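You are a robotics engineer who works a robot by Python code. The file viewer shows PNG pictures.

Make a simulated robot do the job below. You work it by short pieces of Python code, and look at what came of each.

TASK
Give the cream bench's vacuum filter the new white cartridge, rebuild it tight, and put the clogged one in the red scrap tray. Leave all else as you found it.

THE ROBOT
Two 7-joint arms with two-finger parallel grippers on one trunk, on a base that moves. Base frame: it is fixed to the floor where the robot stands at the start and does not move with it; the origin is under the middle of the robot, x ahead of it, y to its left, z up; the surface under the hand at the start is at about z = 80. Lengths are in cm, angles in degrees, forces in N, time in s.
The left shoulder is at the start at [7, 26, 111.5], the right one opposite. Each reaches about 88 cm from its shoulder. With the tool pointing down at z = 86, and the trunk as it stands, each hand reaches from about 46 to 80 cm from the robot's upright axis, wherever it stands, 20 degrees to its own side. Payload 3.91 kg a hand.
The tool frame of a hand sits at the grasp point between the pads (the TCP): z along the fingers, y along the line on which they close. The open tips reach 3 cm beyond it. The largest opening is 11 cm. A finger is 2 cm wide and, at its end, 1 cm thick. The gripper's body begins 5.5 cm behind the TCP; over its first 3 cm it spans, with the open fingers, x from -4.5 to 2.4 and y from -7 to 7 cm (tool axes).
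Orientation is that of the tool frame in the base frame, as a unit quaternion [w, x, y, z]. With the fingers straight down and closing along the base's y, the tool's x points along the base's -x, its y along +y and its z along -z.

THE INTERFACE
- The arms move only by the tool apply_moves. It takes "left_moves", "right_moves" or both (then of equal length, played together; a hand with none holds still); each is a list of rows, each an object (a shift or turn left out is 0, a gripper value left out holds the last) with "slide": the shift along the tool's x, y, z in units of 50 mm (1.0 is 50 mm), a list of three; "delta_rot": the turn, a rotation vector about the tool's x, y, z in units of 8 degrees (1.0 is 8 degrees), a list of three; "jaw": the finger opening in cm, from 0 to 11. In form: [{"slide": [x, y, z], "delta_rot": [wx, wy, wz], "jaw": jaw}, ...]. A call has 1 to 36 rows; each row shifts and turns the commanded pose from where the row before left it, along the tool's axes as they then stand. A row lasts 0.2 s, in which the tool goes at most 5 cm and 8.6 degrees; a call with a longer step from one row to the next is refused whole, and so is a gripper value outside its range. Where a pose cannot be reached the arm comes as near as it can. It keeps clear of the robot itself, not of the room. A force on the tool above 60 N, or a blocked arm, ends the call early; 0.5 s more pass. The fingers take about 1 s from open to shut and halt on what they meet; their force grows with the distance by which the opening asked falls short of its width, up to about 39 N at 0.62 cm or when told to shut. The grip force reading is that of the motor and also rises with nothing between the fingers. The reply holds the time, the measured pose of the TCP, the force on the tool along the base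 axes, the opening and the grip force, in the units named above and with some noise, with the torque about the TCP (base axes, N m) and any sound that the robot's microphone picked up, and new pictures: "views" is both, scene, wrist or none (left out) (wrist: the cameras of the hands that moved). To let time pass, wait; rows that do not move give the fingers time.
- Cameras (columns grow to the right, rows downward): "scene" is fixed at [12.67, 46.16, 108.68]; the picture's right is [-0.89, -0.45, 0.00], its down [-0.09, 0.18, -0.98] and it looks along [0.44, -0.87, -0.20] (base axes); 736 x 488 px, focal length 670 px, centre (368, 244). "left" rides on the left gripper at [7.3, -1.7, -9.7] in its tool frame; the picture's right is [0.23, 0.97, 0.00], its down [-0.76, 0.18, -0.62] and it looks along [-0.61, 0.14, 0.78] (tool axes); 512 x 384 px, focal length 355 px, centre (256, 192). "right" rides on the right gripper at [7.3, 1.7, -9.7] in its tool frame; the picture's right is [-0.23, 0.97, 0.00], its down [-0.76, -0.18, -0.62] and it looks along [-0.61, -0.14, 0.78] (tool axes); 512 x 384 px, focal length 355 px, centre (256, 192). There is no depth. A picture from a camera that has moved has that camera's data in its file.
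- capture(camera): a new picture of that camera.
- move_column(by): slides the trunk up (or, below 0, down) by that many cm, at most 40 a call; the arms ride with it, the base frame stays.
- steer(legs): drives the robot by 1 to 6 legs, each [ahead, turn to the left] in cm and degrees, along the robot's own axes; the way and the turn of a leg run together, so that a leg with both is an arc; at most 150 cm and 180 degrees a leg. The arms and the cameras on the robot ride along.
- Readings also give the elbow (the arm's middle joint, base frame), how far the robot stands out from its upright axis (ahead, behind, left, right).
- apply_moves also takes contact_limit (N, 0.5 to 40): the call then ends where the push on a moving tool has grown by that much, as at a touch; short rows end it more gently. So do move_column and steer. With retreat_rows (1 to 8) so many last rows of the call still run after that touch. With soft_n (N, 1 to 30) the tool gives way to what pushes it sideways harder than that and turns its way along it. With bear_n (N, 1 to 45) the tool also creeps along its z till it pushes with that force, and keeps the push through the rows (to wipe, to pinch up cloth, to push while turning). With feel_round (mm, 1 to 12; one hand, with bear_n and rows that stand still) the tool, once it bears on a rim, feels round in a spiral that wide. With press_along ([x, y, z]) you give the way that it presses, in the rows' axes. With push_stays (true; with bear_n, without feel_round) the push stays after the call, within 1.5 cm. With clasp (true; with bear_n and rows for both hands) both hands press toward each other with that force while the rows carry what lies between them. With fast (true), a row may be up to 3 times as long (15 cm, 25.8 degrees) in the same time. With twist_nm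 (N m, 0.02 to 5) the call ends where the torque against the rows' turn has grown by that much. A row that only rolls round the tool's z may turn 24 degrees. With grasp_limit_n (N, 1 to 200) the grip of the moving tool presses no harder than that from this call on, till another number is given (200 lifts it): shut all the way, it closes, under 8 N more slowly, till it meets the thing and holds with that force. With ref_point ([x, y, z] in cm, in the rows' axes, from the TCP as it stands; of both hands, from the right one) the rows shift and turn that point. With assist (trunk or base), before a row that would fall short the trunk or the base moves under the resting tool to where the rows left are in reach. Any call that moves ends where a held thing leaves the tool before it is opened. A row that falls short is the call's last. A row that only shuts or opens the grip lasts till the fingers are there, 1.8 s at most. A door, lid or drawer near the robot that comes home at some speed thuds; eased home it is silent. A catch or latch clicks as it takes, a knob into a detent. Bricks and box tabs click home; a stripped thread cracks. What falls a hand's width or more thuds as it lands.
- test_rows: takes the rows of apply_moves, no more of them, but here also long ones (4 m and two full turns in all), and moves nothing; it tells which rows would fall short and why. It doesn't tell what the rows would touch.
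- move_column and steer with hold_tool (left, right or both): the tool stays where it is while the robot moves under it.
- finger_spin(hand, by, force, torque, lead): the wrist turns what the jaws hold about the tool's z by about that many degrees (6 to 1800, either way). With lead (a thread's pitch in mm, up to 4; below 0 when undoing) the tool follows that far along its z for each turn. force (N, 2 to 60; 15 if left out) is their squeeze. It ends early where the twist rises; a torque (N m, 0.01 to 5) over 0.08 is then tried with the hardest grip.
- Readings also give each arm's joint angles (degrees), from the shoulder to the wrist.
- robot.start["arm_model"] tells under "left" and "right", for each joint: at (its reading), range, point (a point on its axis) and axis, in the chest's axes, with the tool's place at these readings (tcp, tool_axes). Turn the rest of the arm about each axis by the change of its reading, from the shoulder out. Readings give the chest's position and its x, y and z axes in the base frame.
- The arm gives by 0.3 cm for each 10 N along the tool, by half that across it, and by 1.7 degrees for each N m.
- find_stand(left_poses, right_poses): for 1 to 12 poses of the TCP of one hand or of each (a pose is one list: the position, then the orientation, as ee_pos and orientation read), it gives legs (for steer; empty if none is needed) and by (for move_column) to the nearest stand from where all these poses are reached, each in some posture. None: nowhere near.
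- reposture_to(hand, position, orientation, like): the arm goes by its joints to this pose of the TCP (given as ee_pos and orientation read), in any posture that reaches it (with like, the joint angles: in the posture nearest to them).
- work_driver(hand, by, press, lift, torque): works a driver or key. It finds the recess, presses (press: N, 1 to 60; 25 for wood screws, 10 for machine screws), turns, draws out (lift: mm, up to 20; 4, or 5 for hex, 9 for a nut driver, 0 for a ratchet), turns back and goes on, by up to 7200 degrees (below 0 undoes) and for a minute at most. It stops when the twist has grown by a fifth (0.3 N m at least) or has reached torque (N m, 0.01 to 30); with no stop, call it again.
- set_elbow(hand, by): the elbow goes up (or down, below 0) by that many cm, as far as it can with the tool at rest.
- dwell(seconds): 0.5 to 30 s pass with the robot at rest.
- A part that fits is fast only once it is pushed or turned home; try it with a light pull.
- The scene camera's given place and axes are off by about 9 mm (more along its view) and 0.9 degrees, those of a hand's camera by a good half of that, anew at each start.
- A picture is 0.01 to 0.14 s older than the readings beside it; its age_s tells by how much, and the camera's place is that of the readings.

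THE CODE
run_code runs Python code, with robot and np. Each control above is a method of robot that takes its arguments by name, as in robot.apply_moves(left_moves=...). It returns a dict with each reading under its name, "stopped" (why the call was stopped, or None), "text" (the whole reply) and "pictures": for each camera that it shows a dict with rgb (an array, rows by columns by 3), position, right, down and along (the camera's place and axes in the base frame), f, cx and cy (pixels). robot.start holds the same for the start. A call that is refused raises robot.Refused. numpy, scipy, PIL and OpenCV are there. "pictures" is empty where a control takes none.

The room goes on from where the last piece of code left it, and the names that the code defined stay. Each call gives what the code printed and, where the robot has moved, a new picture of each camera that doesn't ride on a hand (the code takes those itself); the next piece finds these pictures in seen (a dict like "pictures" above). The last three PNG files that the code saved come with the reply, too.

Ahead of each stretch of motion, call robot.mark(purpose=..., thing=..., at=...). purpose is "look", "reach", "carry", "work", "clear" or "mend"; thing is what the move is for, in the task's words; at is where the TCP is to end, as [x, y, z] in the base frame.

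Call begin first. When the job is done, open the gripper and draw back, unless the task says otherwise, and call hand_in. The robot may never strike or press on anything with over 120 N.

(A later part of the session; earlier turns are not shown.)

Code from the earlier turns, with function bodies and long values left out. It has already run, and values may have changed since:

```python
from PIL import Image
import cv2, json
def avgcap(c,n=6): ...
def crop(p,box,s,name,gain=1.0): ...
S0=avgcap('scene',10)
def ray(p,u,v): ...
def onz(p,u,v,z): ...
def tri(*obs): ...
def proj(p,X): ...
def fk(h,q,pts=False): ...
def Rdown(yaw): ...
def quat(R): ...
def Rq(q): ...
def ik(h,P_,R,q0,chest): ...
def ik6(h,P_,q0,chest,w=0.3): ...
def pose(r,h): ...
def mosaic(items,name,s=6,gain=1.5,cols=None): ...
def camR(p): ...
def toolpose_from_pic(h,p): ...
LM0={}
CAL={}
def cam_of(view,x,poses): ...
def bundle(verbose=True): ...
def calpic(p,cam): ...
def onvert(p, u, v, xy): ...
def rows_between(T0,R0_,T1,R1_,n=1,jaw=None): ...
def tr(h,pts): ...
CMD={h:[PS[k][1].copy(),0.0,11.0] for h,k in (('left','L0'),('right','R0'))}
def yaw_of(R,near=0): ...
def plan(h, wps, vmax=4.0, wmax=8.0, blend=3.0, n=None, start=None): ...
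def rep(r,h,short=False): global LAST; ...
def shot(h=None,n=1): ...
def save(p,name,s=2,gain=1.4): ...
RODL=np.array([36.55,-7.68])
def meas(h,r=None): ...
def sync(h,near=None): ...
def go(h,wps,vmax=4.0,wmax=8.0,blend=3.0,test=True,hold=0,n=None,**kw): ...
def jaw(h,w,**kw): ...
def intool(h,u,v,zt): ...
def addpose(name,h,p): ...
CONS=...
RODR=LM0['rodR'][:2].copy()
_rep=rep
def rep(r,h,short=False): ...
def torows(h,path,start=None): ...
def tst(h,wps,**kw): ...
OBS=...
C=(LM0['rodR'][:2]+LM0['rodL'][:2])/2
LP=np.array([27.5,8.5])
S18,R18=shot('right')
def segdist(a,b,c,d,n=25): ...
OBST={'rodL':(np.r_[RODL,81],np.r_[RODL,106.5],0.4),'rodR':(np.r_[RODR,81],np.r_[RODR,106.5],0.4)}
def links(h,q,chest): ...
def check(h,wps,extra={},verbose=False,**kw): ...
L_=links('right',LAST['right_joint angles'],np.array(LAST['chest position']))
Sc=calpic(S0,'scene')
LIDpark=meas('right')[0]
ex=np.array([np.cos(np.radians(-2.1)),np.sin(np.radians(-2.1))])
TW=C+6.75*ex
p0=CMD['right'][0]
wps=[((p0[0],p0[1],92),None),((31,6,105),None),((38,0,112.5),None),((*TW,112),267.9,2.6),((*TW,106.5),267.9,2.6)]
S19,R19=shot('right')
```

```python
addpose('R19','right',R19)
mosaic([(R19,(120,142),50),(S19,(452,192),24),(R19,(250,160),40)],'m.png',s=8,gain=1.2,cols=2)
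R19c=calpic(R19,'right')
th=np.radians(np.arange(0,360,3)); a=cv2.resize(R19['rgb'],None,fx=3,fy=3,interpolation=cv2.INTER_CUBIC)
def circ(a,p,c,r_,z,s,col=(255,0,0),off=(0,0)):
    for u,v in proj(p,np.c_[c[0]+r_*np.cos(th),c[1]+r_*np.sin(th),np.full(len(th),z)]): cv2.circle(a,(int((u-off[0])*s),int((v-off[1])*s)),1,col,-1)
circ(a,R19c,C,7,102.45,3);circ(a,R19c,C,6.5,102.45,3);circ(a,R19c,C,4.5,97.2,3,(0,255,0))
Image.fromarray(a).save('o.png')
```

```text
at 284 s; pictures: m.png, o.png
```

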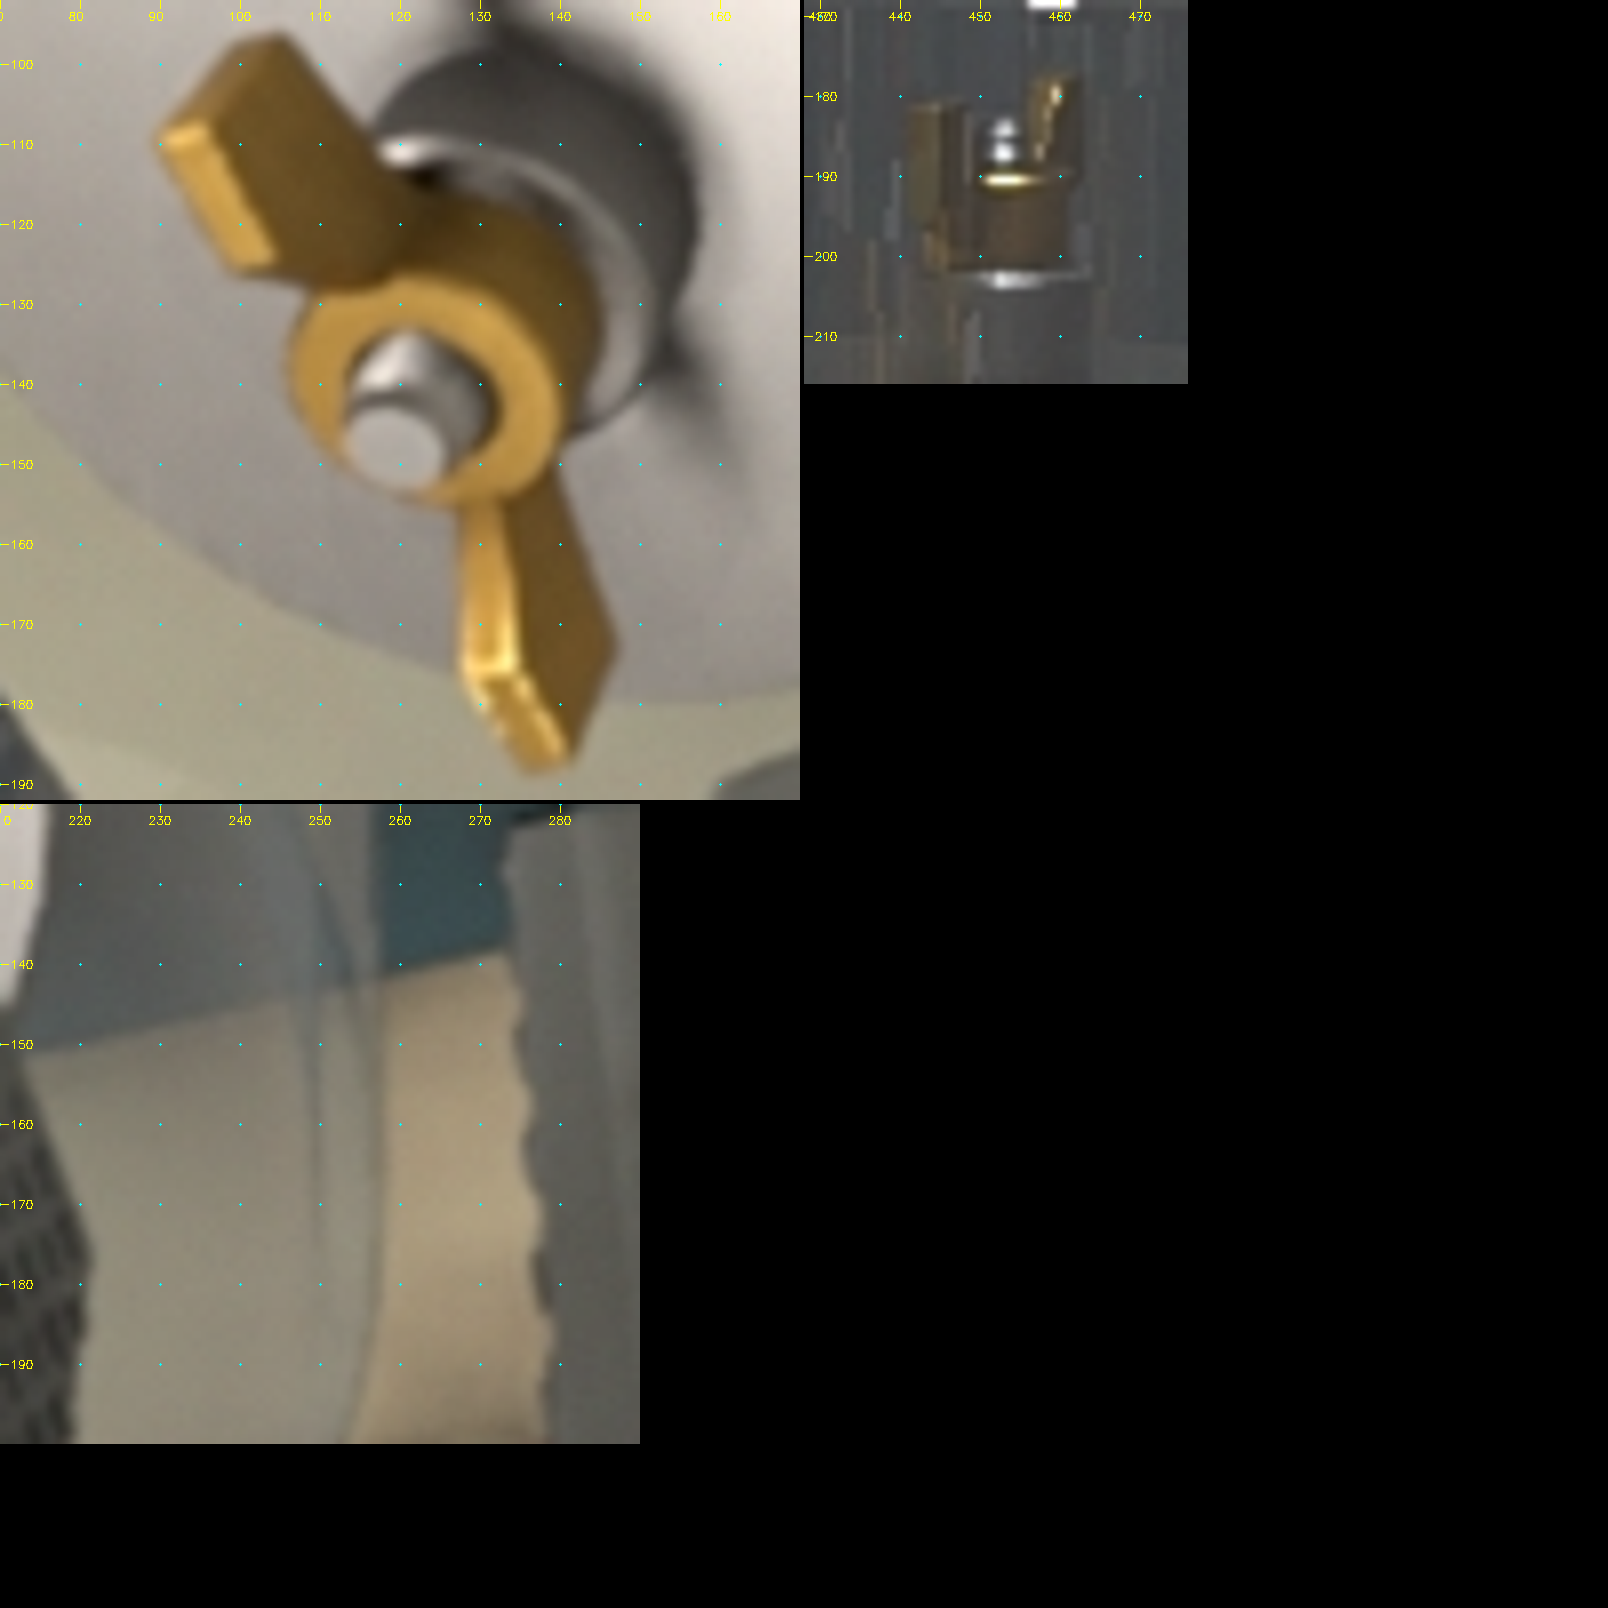

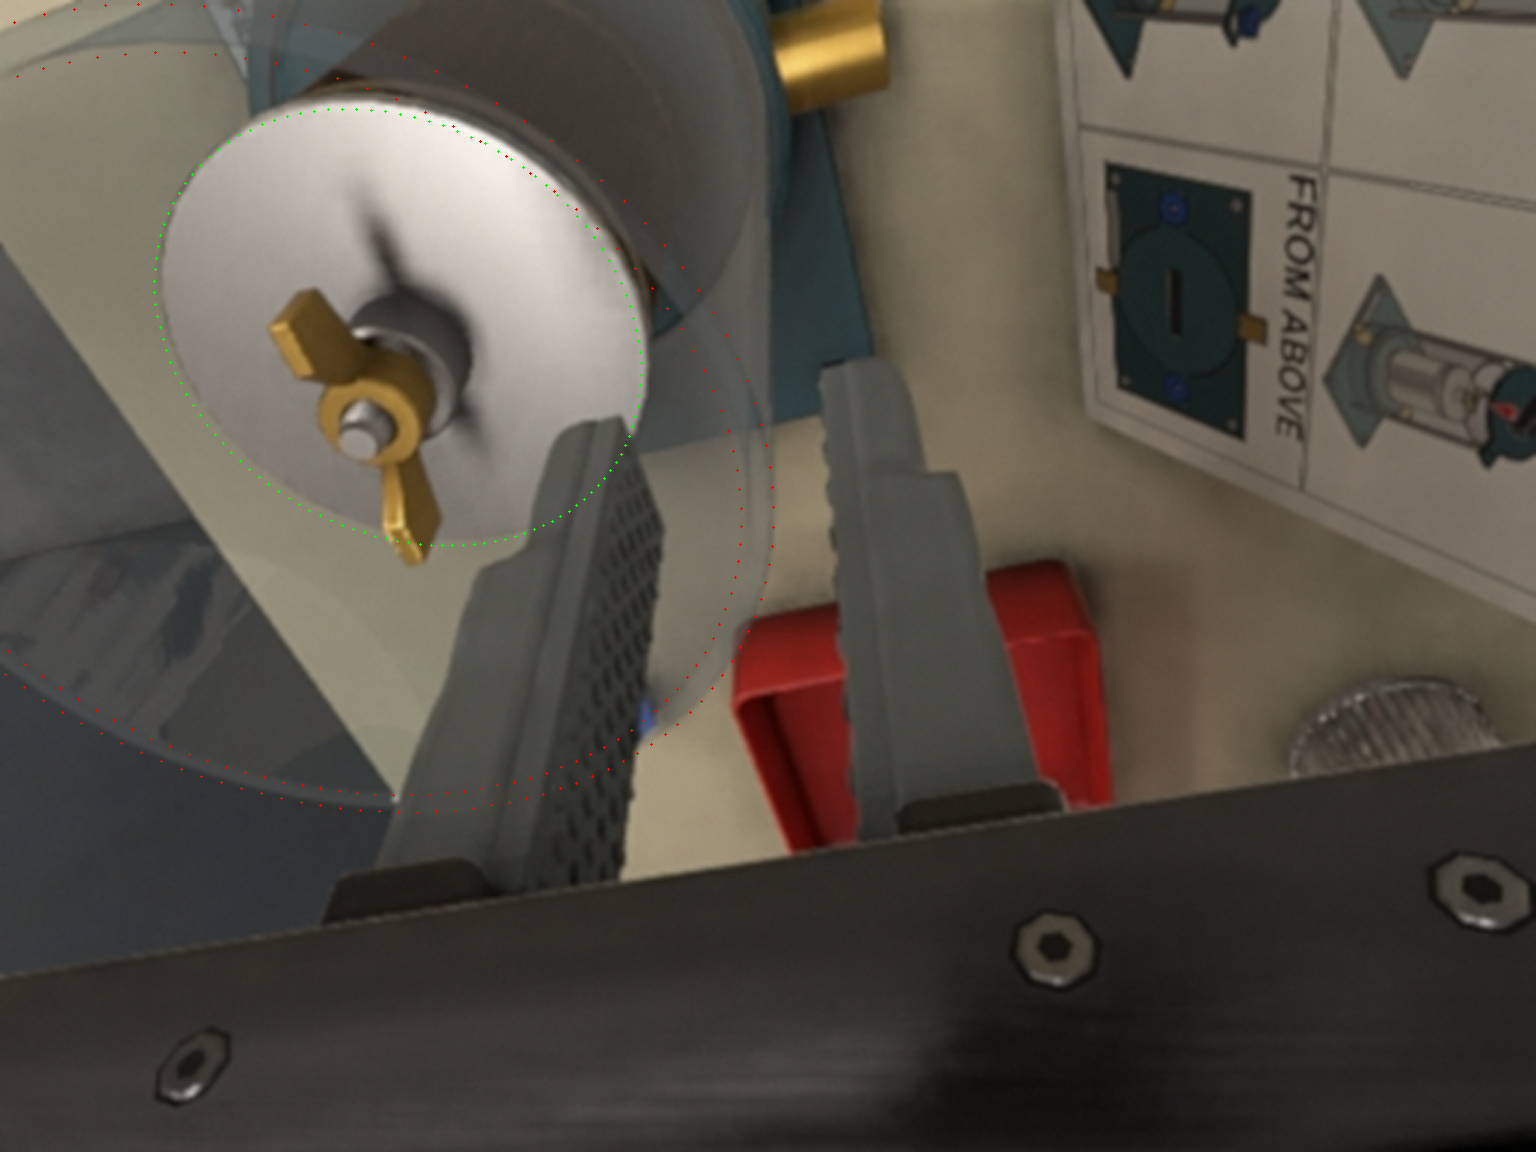

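```python
OBS+=[('R19','rodC',119.3,148.2,.6),('S','rodC',453,182.6,.7),('R19','b3',366.5,135,1.2),('R19','b4',374,127.7,1.2)]
CONS+=[lambda L:(L['rodC'][:2]-(L['rodL'][:2]+L['rodR'][:2])/2)/0.04]
PS=bundle(False); _,T,R=PS['R19']; print(T,LM0['rodC'],LM0['rodL'],LM0['rodR'],CAL['right'])
print([intool('right',u,v,T[2]-102.45) for u,v in [(258,172),(250,172),(256,150),(247.5,150)]])
C=LM0['rodC'][:2].copy()
o,Rc,_,_,_=cam_of('R19',CAL,PS); pp=dict(position=o,right=Rc[:,0],down=Rc[:,1],along=Rc[:,2],f=355.3,cx=256,cy=192)
w1=onz(pp,93,108.5,100.9);w2=onz(pp,138,187,100.9); print(w1,w2,np.linalg.norm(w1-w2),np.degrees(np.arctan2(*(w1-w2)[1::-1])))
Sc=calpic(S0,'scene')
for n,(u,v) in dict(hubtop=(453,189.5),hubL=(445,195),hubR=(461,195),nutbot=(453,201.2),wing=(453,179.3),caphubbot=(452,217),cap=(497,218)).items(): print(n,onvert(Sc,u,v,C))
TW=C+6.74*ex; tgt=CMD['right'][0]+np.r_[TW,101.2]-T; print(tgt)
r=go('right',[(tgt+[0,0,4],267.9,2.6),(tgt,267.9,2.0)],vmax=1.5,blend=1,contact_limit=5)
r=jaw('right',0,grasp_limit_n=200)
TUBEgrip=meas('right'); print(TUBEgrip[0]); S20,R20=shot('right'); save(R20,'r.png')
```

```text
[ 42.81 -17.31 106.23] [ 36.19 -17.04 100.45] [ 36.57  -7.65 106.45] [ 35.84 -26.43 106.44] [ 0.16  0.53  0.16 -0.07  0.03  0.78]
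[array([-1.72,  0.08,  3.78]), array([-1.63, -0.28,  3.78]), array([-0.55,  0.27,  3.78]), array([-0.46, -0.09,  3.78])]
[ 36.38 -14.64 100.9 ] [ 36.19 -19.23 100.9 ] 4.5959495677234194 87.67595481836358
hubtop (np.float64(99.75), np.float64(0.04))
hubL (np.float64(99.18), np.float64(-0.74))
hubR (np.float64(99.21), np.float64(0.85))
nutbot (np.float64(98.57), np.float64(0.08))
wing (np.float64(100.77), np.float64(0.02))
caphubbot (np.float64(96.96), np.float64(0.02))
cap (np.float64(97.01), np.float64(4.48))
[ 43.06 -17.26 101.47]
t=286.3 right pos[ 42.94 -17.35 101.38] fk[ 42.92 -17.25 101.23] cmd[ 43.06 -17.26 101.47] yaw 267.9 tilt[0.24 0.08] F[-0.4, -0.4, -0.9] M[0.03, 0.04, 0.03] w=1.96 gf=0.1 q=[89.9, 23.0, -117.2, 114.6, -65.0, -11.2, -88.7] chest=[0.03, -0.0, 139.56] stop=None
    ["right joints allow a turn about the tool's z of: [260.0, -90.0]"]
    elbow [42.99, -38.2, 138.11] out [49.4, 28.4, 52.6, 45.6]
t=287.1 right pos[ 42.96 -17.35 101.37] fk[ 42.95 -17.26 101.22] cmd[ 43.06 -17.26 101.47] yaw 267.7 tilt[0. 0.] F[1.2, -0.4, -0.3] M[0.13, 0.01, -0.02] w=0.44 gf=39.1 q=[89.9, 23.0, -117.2, 114.5, -65.0, -11.1, -88.7] chest=[0.03, -0.0, 139.56] stop=None
    ['left_mean force: [-0.22, -0.05, -0.39]', 'right_mean force: [-0.09, 0.24, -0.18]', "right joints allow a turn about the tool's z of: [260.0, -90.0]"]
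    elbow [42.99, -38.2, 138.11] out [49.4, 28.4, 52.6, 45.6]
[ 42.93 -17.34 101.31]
at 287 s; pictures: scene, r.png
```

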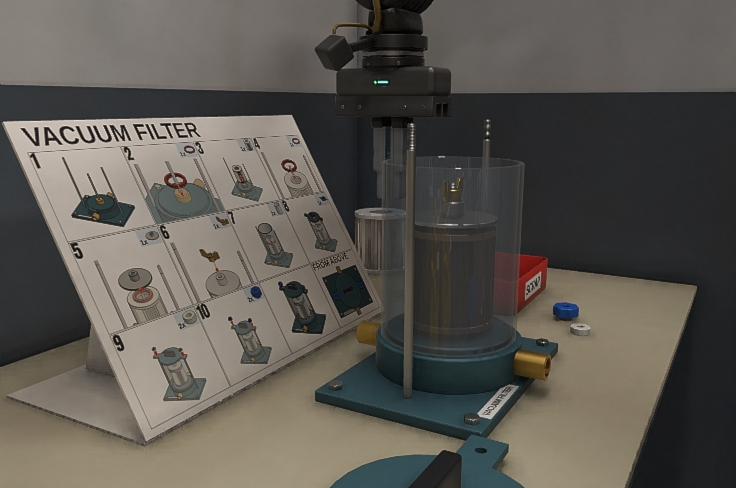

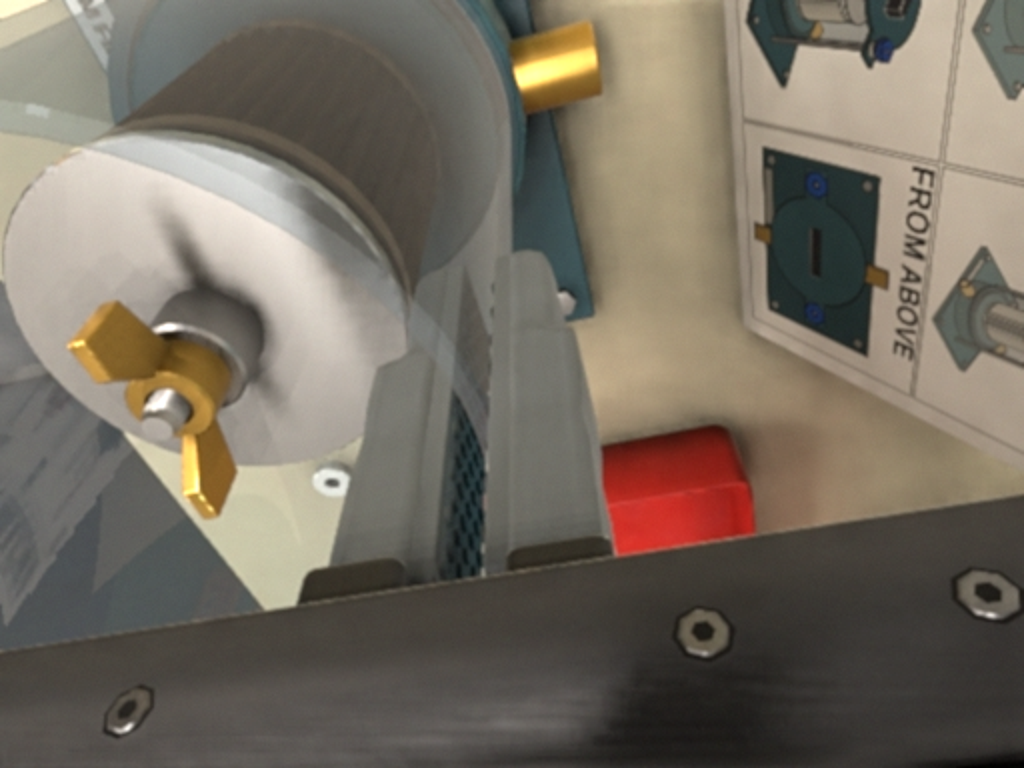

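```python
TUBEcmd=CMD['right'][0].copy(); TP=np.array([44.0,4.0]); TPt=TP+6.74*ex
robot.mark(purpose='carry',thing='clear tube to the bench',at=[*TPt,96.5])
r=go('right',[(TUBEcmd+[0,0,4],None)],vmax=1.0,contact_limit=15,hold=2)
S21,R21=shot('right'); save(R21,'r.png'); crop(S21,(340,90,580,410),4,'s.png',1.7)
```

```text
t=289.5 right pos[ 43.11 -17.26 105.44] fk[ 43.12 -17.22 105.51] cmd[ 43.06 -17.26 105.47] yaw 267.9 tilt[0.09 0.24] F[-0.2, -0.2, -5.2] M[-0.04, -0.24, 0.02] w=0.44 gf=39.5 q=[95.5, 23.8, -115.8, 118.7, -66.6, -6.9, -85.4] chest=[0.09, 0.05, 139.59] stop=None
    ['left_mean force: [0.02, -0.16, -0.89]', 'right_mean force: [0.53, 0.16, -3.32]', "right joints allow a turn about the tool's z of: [260.0, -90.0]"]
    elbow [42.63, -38.52, 141.59] out [49.0, 28.4, 52.5, 46.0]
at 290 s; pictures: scene, r.png, s.png
```

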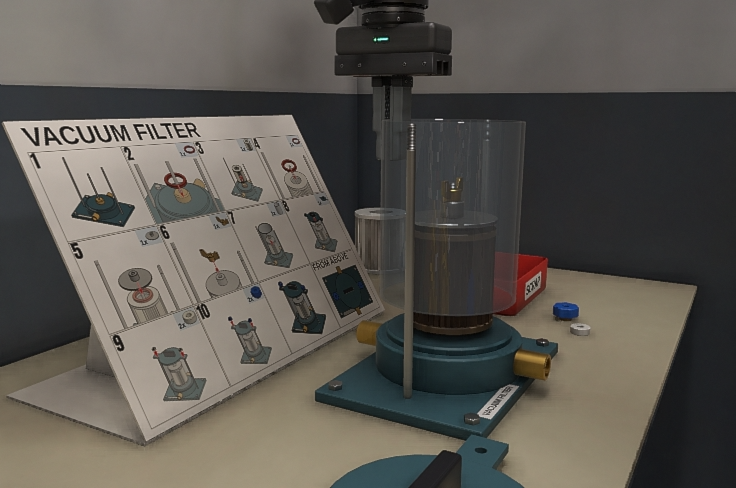

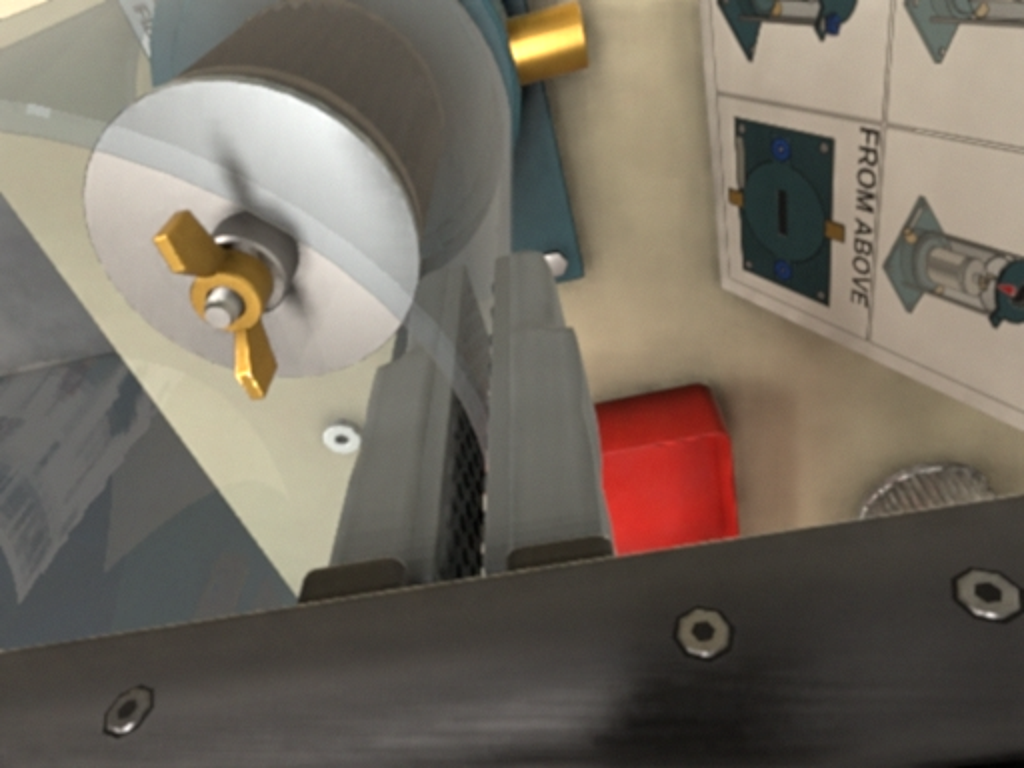

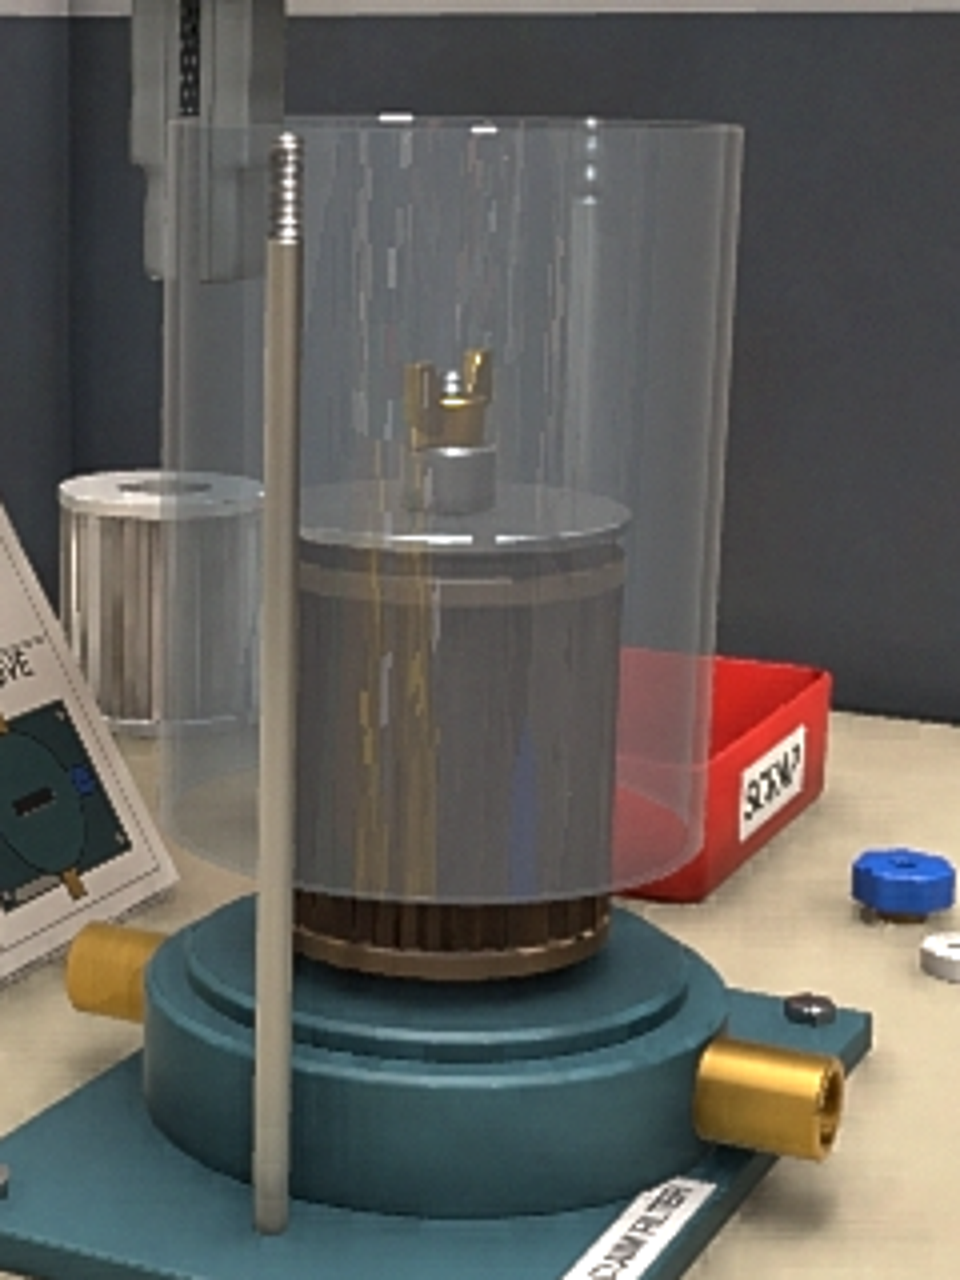

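```python
p0=CMD['right'][0]
wps=[((p0[0],p0[1],126.0),None),((*TPt,126.0),None),((*TPt,98.2),None)]
check('right',wps,blend=[2.0,5],vmax=3.2)
r=go('right',wps,blend=[2.0,5],vmax=3.2)
r=go('right',[((*TPt,96.0),None)],vmax=0.3,contact_limit=5)
S22,R22=shot('right'); save(R22,'r.png')
```

```text
elbow y min -39.0 joint margin 13 end q [  84.  -10. -114.   68.  -66.    2.  -97.] {}
t=295.4 right pos[50.65  3.68 98.14] fk[50.66  3.82 98.2 ] cmd[50.74  3.75 98.2 ] yaw 267.7 tilt[0.08 0.08] F[0.2, 0.4, -3.7] M[-0.06, -0.23, -0.01] w=0.44 gf=39.4 q=[88.6, -12.5, -124.6, 71.4, -56.7, 9.0, -90.8] chest=[0.09, 0.08, 139.62] stop=None
    ["right joints allow a turn about the tool's z of: [280.0, -90.0]"]
    elbow [43.16, -15.31, 136.98] out [56.4, 28.4, 52.6, 32.8]
t=297.7 right pos[50.73  3.63 96.6 ] fk[50.58  3.75 96.7 ] cmd[50.74  3.75 96.  ] yaw 267.9 tilt[-0.16  0.  ] F[-0.5, 0.3, -3.5] M[0.01, -0.27, 0.0] w=0.44 gf=39.1 q=[85.3, -12.1, -122.4, 68.7, -58.9, 6.7, -93.9] chest=[0.11, 0.07, 139.63] stop=stopped in row 9 (right hand): the force on the tool changed by as much as was asked; the commanded pose now lies on the row's line, as far along as the tool got
    ["right joints allow a turn about the tool's z of: [280.0, -90.0]", "stopped in row 9 (right hand): the force on the tool changed by as much as was asked; the commanded pose now lies on the row's line, as far along as the tool got"]
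    elbow [43.11, -15.38, 134.89] out [56.3, 28.4, 52.6, 32.7]
sync right [50.65  3.67 96.69] 267.9 [0.02 0.12 0.  ]
at 298 s; pictures: scene, r.png
```

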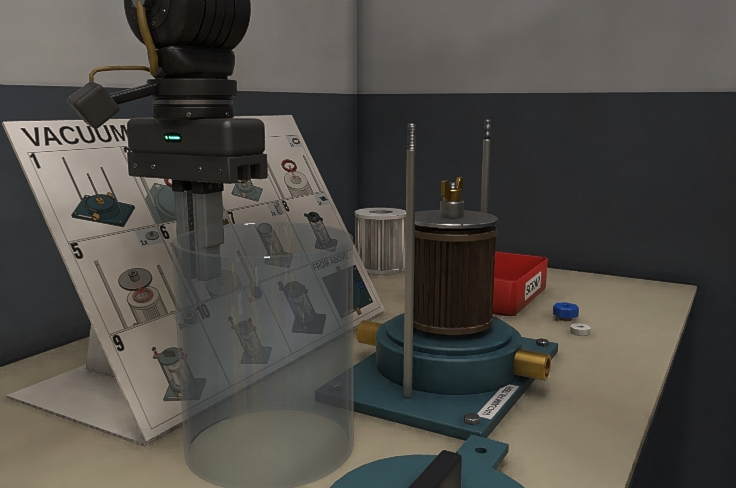

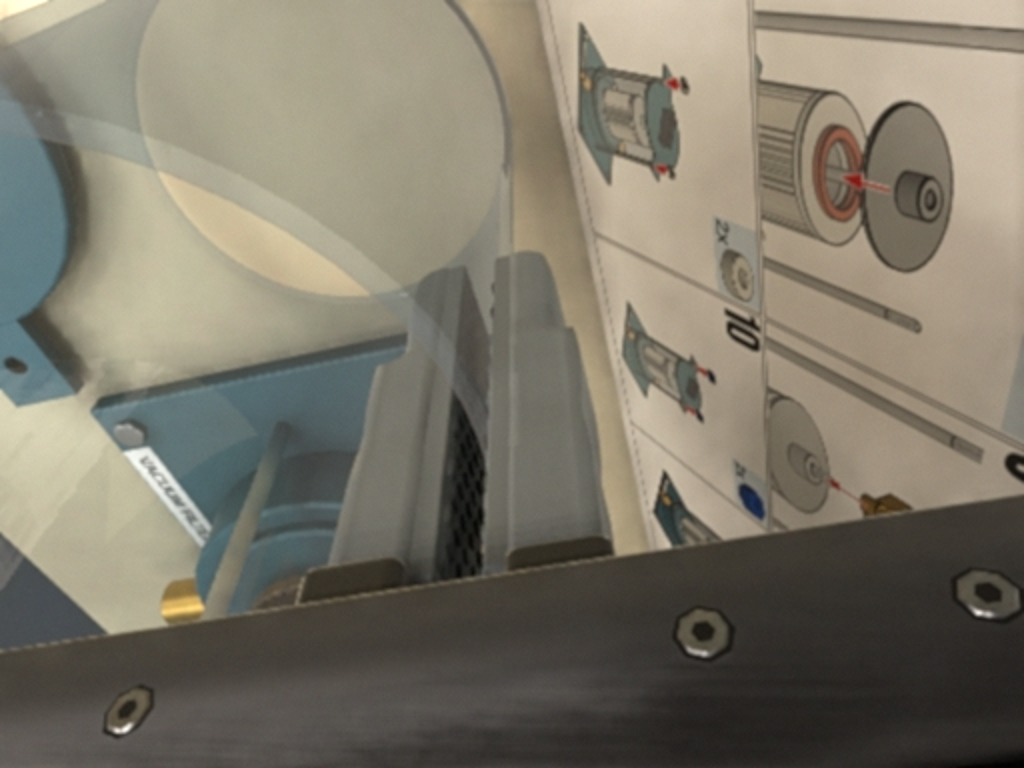

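```python
R20c=calpic(R20,'right'); R21c=calpic(R21,'right')
def onplane(p,u,v,P0,n):
    o,d=ray(p,u,v); return o+d*((P0-o)@n)/(d@n)
n=np.r_[ex,0]; P0=np.r_[C,100]+0.2*n
for nm,(u,v) in dict(top_out=(96,108.5),low_out=(105.5,96.5),top_in=(104,124.5),b_low=(147,172.5),b_topout=(141.5,186.5),b_topin=(134.5,175.5)).items():
    X=onplane(pp,u,v,P0,n); print(nm,X-np.r_[C,0])
r=go('right',[(CMD['right'][0]+[0,0,-0.1],None)],vmax=0.3,hold=1)
TUBEpark=meas('right')[0]; print(TUBEpark)
robot.mark(purpose='clear',thing='clear tube',at=[*TPt,104])
jaw('right',2.2); sync('right')
p0=CMD['right'][0]
wps=[((p0[0],p0[1],105),None,2.2),((44,-9,112),230,6),((*C,111),177.7,6.2),((*C,105.5),177.7,6.2)]
check('right',wps,blend=[3,4,3],vmax=3.2)
robot.mark(purpose='reach',thing='brass wing nut',at=[*C,102.2])
r=go('right',wps,blend=[3,4,3],vmax=3.2,hold=1)
S23,R23=shot('right'); addpose('R23','right',R23); save(R23,'r.png'); crop(S23,(390,90,520,250),7,'s.png',1.7)
```

```text
top_out [  0.29   2.34 100.85]
low_out [ 0.29  2.34 99.53]
top_in [  0.26   1.56 100.94]
b_low [ 0.12 -2.28 99.5 ]
b_topout [  0.12  -2.3  100.77]
b_topin [  0.14  -1.51 100.83]
t=298.4 right pos[50.71  3.63 96.6 ] fk[50.57  3.73 96.69] cmd[50.65  3.67 96.59] yaw 267.9 tilt[-0.16  0.  ] F[0.0, 0.1, -2.3] M[0.03, -0.19, 0.0] w=0.44 gf=39.1 q=[85.3, -12.1, -122.5, 68.7, -58.8, 6.7, -93.9] chest=[0.07, 0.07, 139.64] stop=None
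    ["right joints allow a turn about the tool's z of: [280.0, -90.0]"]
    elbow [43.11, -15.38, 134.89] out [56.3, 28.4, 52.6, 32.7]
[50.63  3.66 96.68]
t=299.1 right pos[50.44  3.67 96.54] fk[50.53  3.8  96.63] cmd[50.65  3.67 96.59] yaw 267.9 tilt[0. 0.] F[0.0, 1.3, 0.3] M[0.01, -0.01, 0.0] w=2.19 gf=0.0 q=[85.2, -12.2, -122.5, 68.6, -58.8, 6.6, -93.9] chest=[0.05, 0.07, 139.64] stop=None
    ['left_mean force: [-0.21, -0.32, 0.26]', 'right_mean force: [0.28, 0.18, -0.44]', "right joints allow a turn about the tool's z of: [280.0, -90.0]"]
    elbow [43.11, -15.38, 134.89] out [56.3, 28.4, 52.6, 32.8]
sync right [50.53  3.7  96.6 ] 267.9 [ 0.03 -0.01 -0.  ]
elbow y min -36.6 joint margin 9 end q [  97.   20. -121.  132.  -64.  -13.   19.] {('body', 'rodL'): (np.float64(4.9), array([ 36., -17., 106.])), ('body', 'rodR'): (np.float64(4.9), array([ 36., -17., 106.]))}
t=303.1 right pos[ 36.19 -17.07 105.63] fk[ 36.11 -16.95 105.66] cmd[ 36.19 -17.04 105.5 ] yaw 177.6 tilt[-0.12 -0.11] F[0.3, -0.5, 0.7] M[0.02, 0.0, 0.0] w=6.18 gf=0.0 q=[94.3, 21.9, -115.9, 132.4, -69.0, -12.8, 19.6] chest=[0.02, 0.1, 139.67] stop=None
    ["right joints allow a turn about the tool's z of: [150.0, -190.0]"]
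    elbow [43.06, -37.65, 140.79] out [50.0, 28.4, 52.6, 45.2]
at 303 s; pictures: scene, r.png, s.png
```

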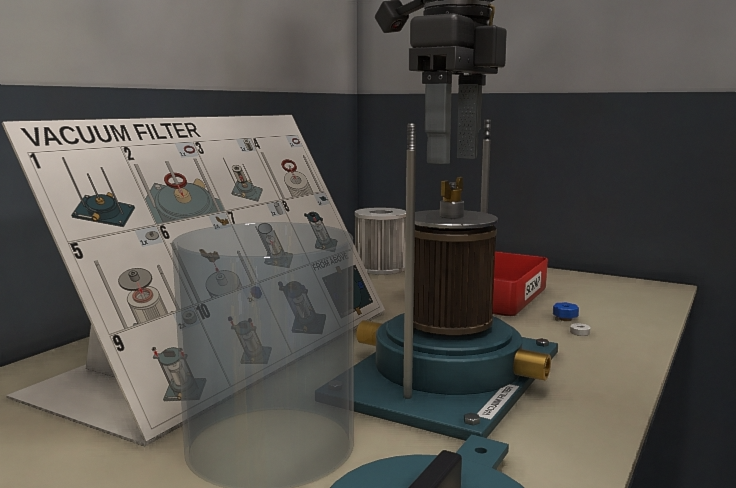

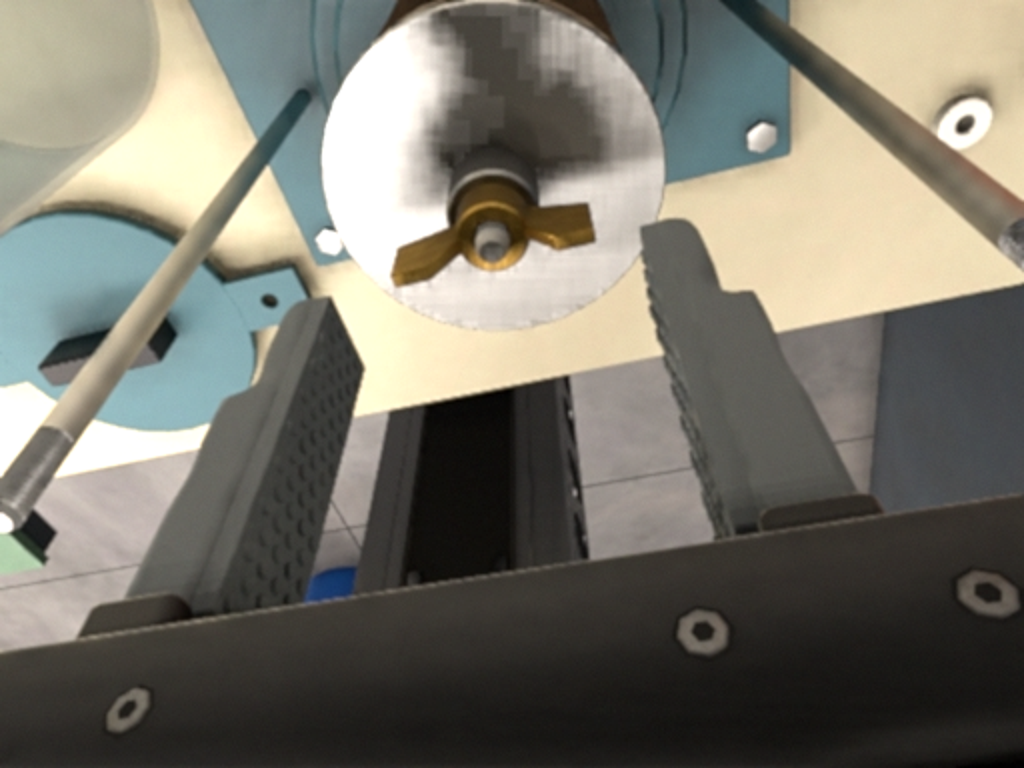

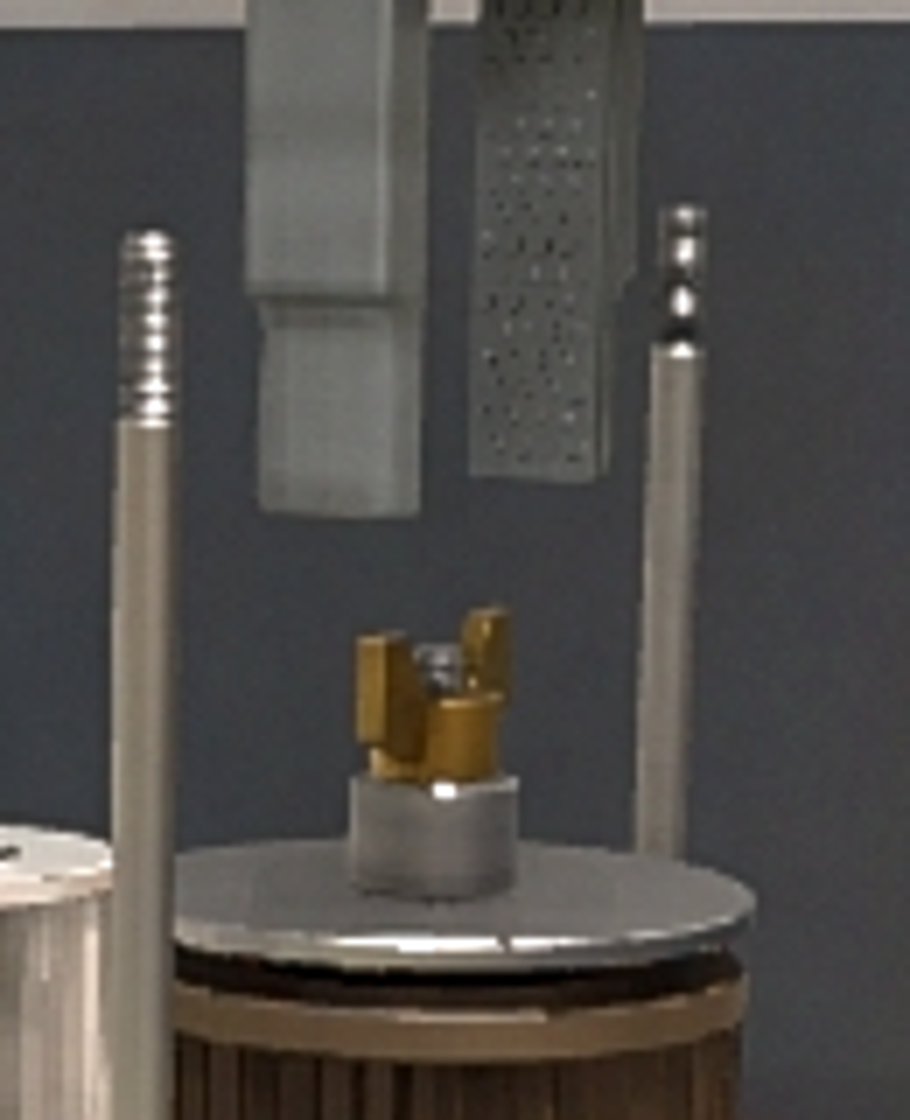

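```python
mosaic([(R23,(246,120),20),(R23,(14,255),20),(S23,(455,160),24),(R23,(380,68),20)],'m.png',s=12,gain=1.4,cols=2)
print(proj(calpic(R23,'right'),[LM0['rodC'],LM0['rodL'],LM0['boltA']]))
```

```text
[[245.25 125.3 ]
 [ -6.89 260.25]
 [381.02  69.09]]
at 303 s; pictures: m.png
```

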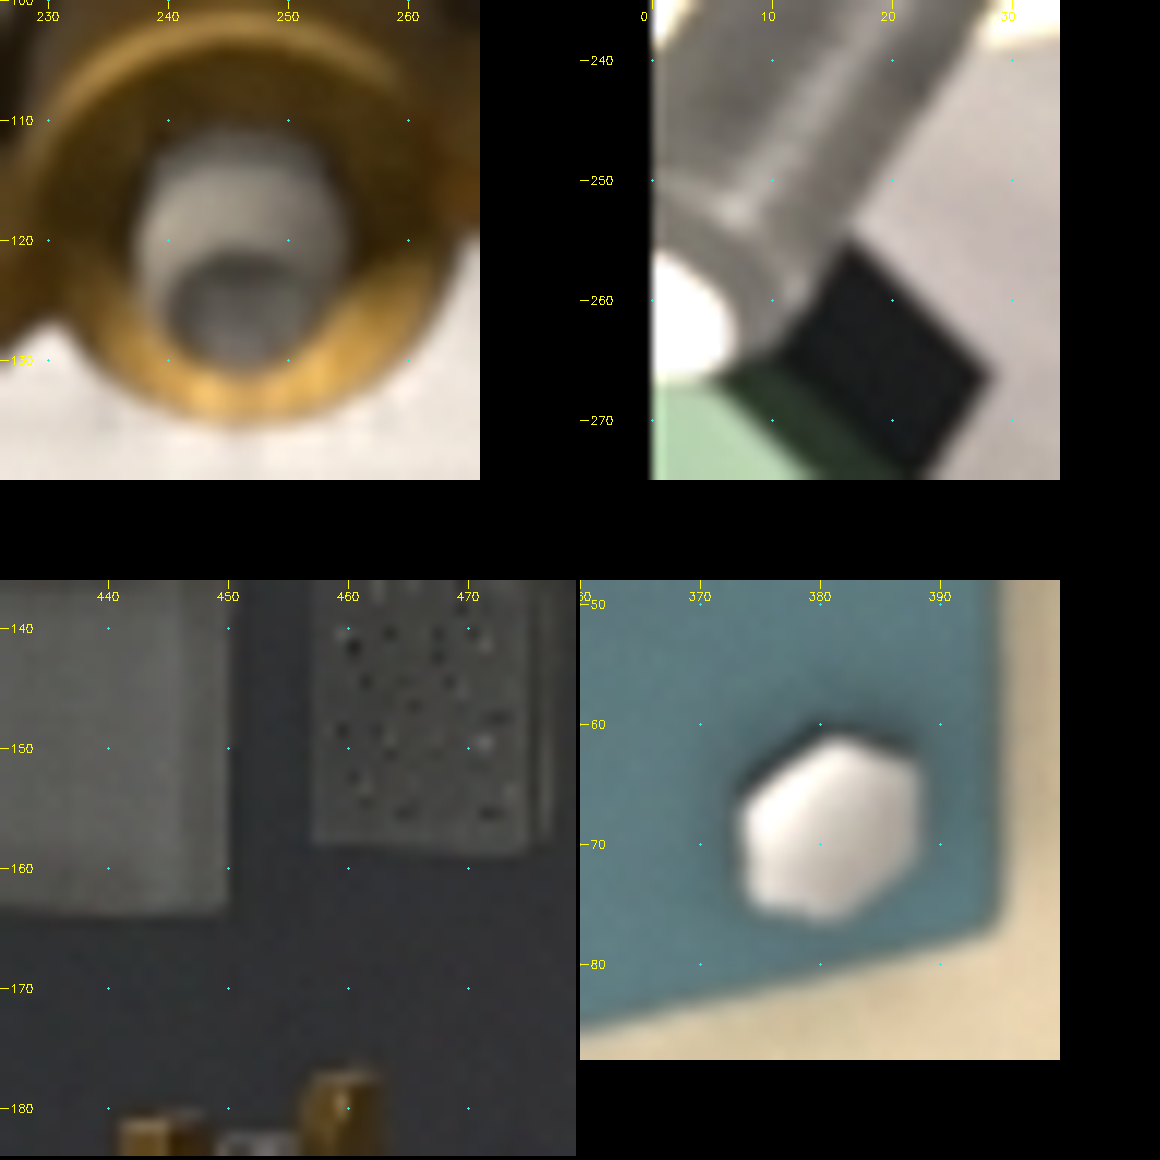

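```python
OBS+=[('R23','rodC',246,126.2,.6),('R23','boltA',381,69,1),('R23','rodL',-4,259.7,2),('S',('f','R23',1,1,3.09),457,158.2,.5),('S',('f','R23',-1,1,3.09),474.8,158.8,.5),('S',('f','R23',-1,-1,3.09),450,163.7,.5)]
PS=bundle(False); _,T,R=PS['R23']; C=LM0['rodC'][:2].copy(); d=LM0['rodC']-T; print(T,d,LM0['rodC'],CAL['right'])
assert np.abs(d[:2]).max()<0.25
tgt=CMD['right'][0]+np.array([d[0],d[1],102.1-T[2]])
r=go('right',[(tgt,177.7,5.6)],vmax=1.2)
robot.mark(purpose='work',thing='brass wing nut: unscrew',at=[*C,102.7])
r=robot.finger_spin(hand='right',by=-340,lead=-1.25,force=20,torque=1.5); rep(r,'right')
S24,R24=shot('right'); save(R24,'r.png'); crop(S24,(390,90,520,250),7,'s.png',1.7)
```

```text
[ 36.16 -17.07 105.56] [ 0.01  0.04 -5.09] [ 36.17 -17.02 100.47] [ 0.18  0.54  0.15 -0.07  0.    0.78]
t=304.3 right pos[ 36.19 -17.   102.14] fk[ 36.15 -16.88 102.16] cmd[ 36.2  -17.   102.04] yaw 177.7 tilt[-0.23 -0.11] F[-0.1, -0.2, -0.6] M[-0.05, 0.01, 0.02] w=5.58 gf=0.1 q=[89.3, 21.6, -117.5, 128.5, -68.1, -17.2, 16.2] chest=[0.04, 0.09, 139.66] stop=None
    ["right joints allow a turn about the tool's z of: [150.0, -180.0]"]
    elbow [43.33, -37.46, 137.69] out [50.3, 28.4, 52.6, 44.9]
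t=336.4 right pos[ 36.27 -16.98 102.03] fk[ 36.11 -16.85 102.22] cmd[ 36.2  -17.   102.04] yaw 287.4 tilt[-0.12  0.23] F[-0.3, 0.5, 1.0] M[-0.01, 0.02, -0.03] w=7.08 gf=0.0 q=[82.2, 24.5, -106.7, 128.4, -78.3, -17.6, -94.4] chest=[0.04, 0.09, 139.65] stop=None
    ['left_mean force: [-0.08, -0.1, 0.01]', 'right_mean force: [0.03, -0.03, 0.14]', 'fingers rolled: -340.0', 'strokes: 4']
    elbow [42.06, -39.05, 133.56] out [49.4, 28.4, 52.6, 46.0]
at 336 s; pictures: scene, r.png, s.png
```

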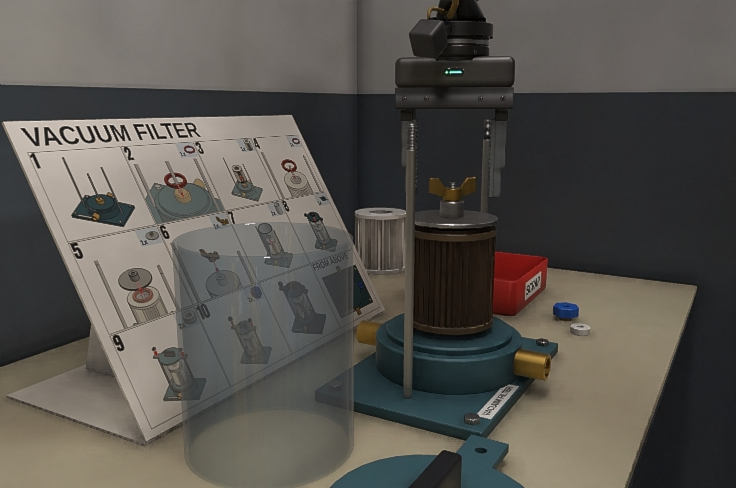

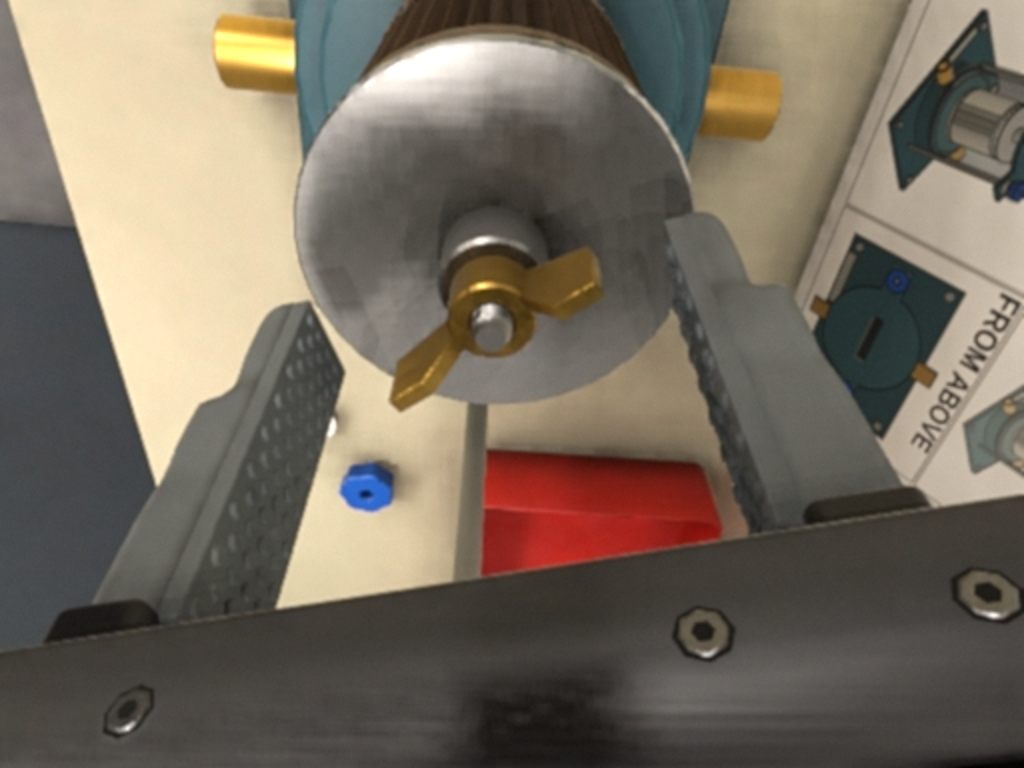

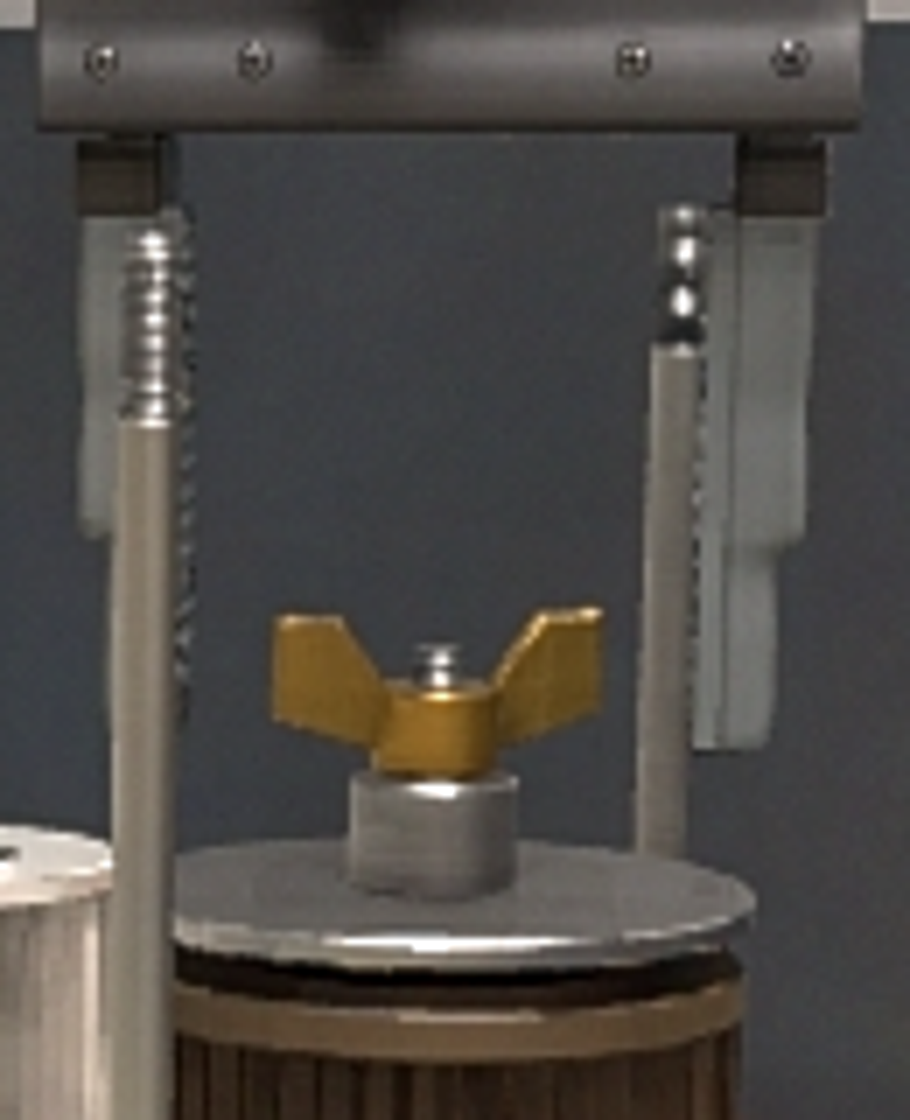

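```python
sync('right',287); CMD['right'][2]=7.08
R24c=calpic(R24,'right')
w1=onz(R24c,198,203,100.95);w2=onz(R24c,300.5,146,100.95); wa=np.degrees(np.arctan2(*(w2-w1)[1::-1])); print(w1,w2,np.linalg.norm(w1-w2),wa,(w1+w2)/2)
def rollrows(deg,dz=0,vmax=23.5):
    # deg: change of yaw (ccw from above); dz: rise
    n=int(np.ceil((abs(deg)-14)/vmax))+2 if abs(deg)>16 else 2
    if n>2:
        mid=np.ones(n-2)*(abs(deg)-14)/(n-2); a=np.r_[7,mid,7]
    else: a=np.ones(2)*abs(deg)/2
    rows=[{'delta_rot':[0,0,float(-np.sign(deg)*x/8)]} for x in a]
    if dz: rows[0]['slide']=[0,0,-dz/10]; rows[-1]['slide']=[0,0,-dz/10]
    return rows
def stroke(h,y0,y1,wopen,dz,grip=20,end_open=True,**kw):
    rows=[]
    if abs(y0-CMD[h][1])>0.05: rows+=rollrows(y0-CMD[h][1])
    rows+=[{'jaw':0.0}]+rollrows(y1-y0,dz)
    if end_open: rows+=[{'jaw':wopen}]
    r=robot.apply_moves(**{h+'_moves':rows},grasp_limit_n=grip,**kw)
    CMD[h][1]=y1; CMD[h][0]=CMD[h][0]+[0,0,dz]; CMD[h][2]=wopen if end_open else 0
    _rep(r,h)
    if r['stopped']: sync(h,y1)
    return r
WY=(wa-90)%180; print(WY)
mosaic([(R24,(250,165),60)],'m.png',s=8,gain=1.3)
```

```text
sync right [ 36.16 -16.92 102.16] 287.4 [0.21 0.22 0.  ]
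[ 34.37 -18.39 100.95] [ 38.08 -15.52 100.95] 4.686023212900234 37.69219211841741 [ 36.23 -16.95 100.95]
127.69219211841741
at 336 s; pictures: m.png
```

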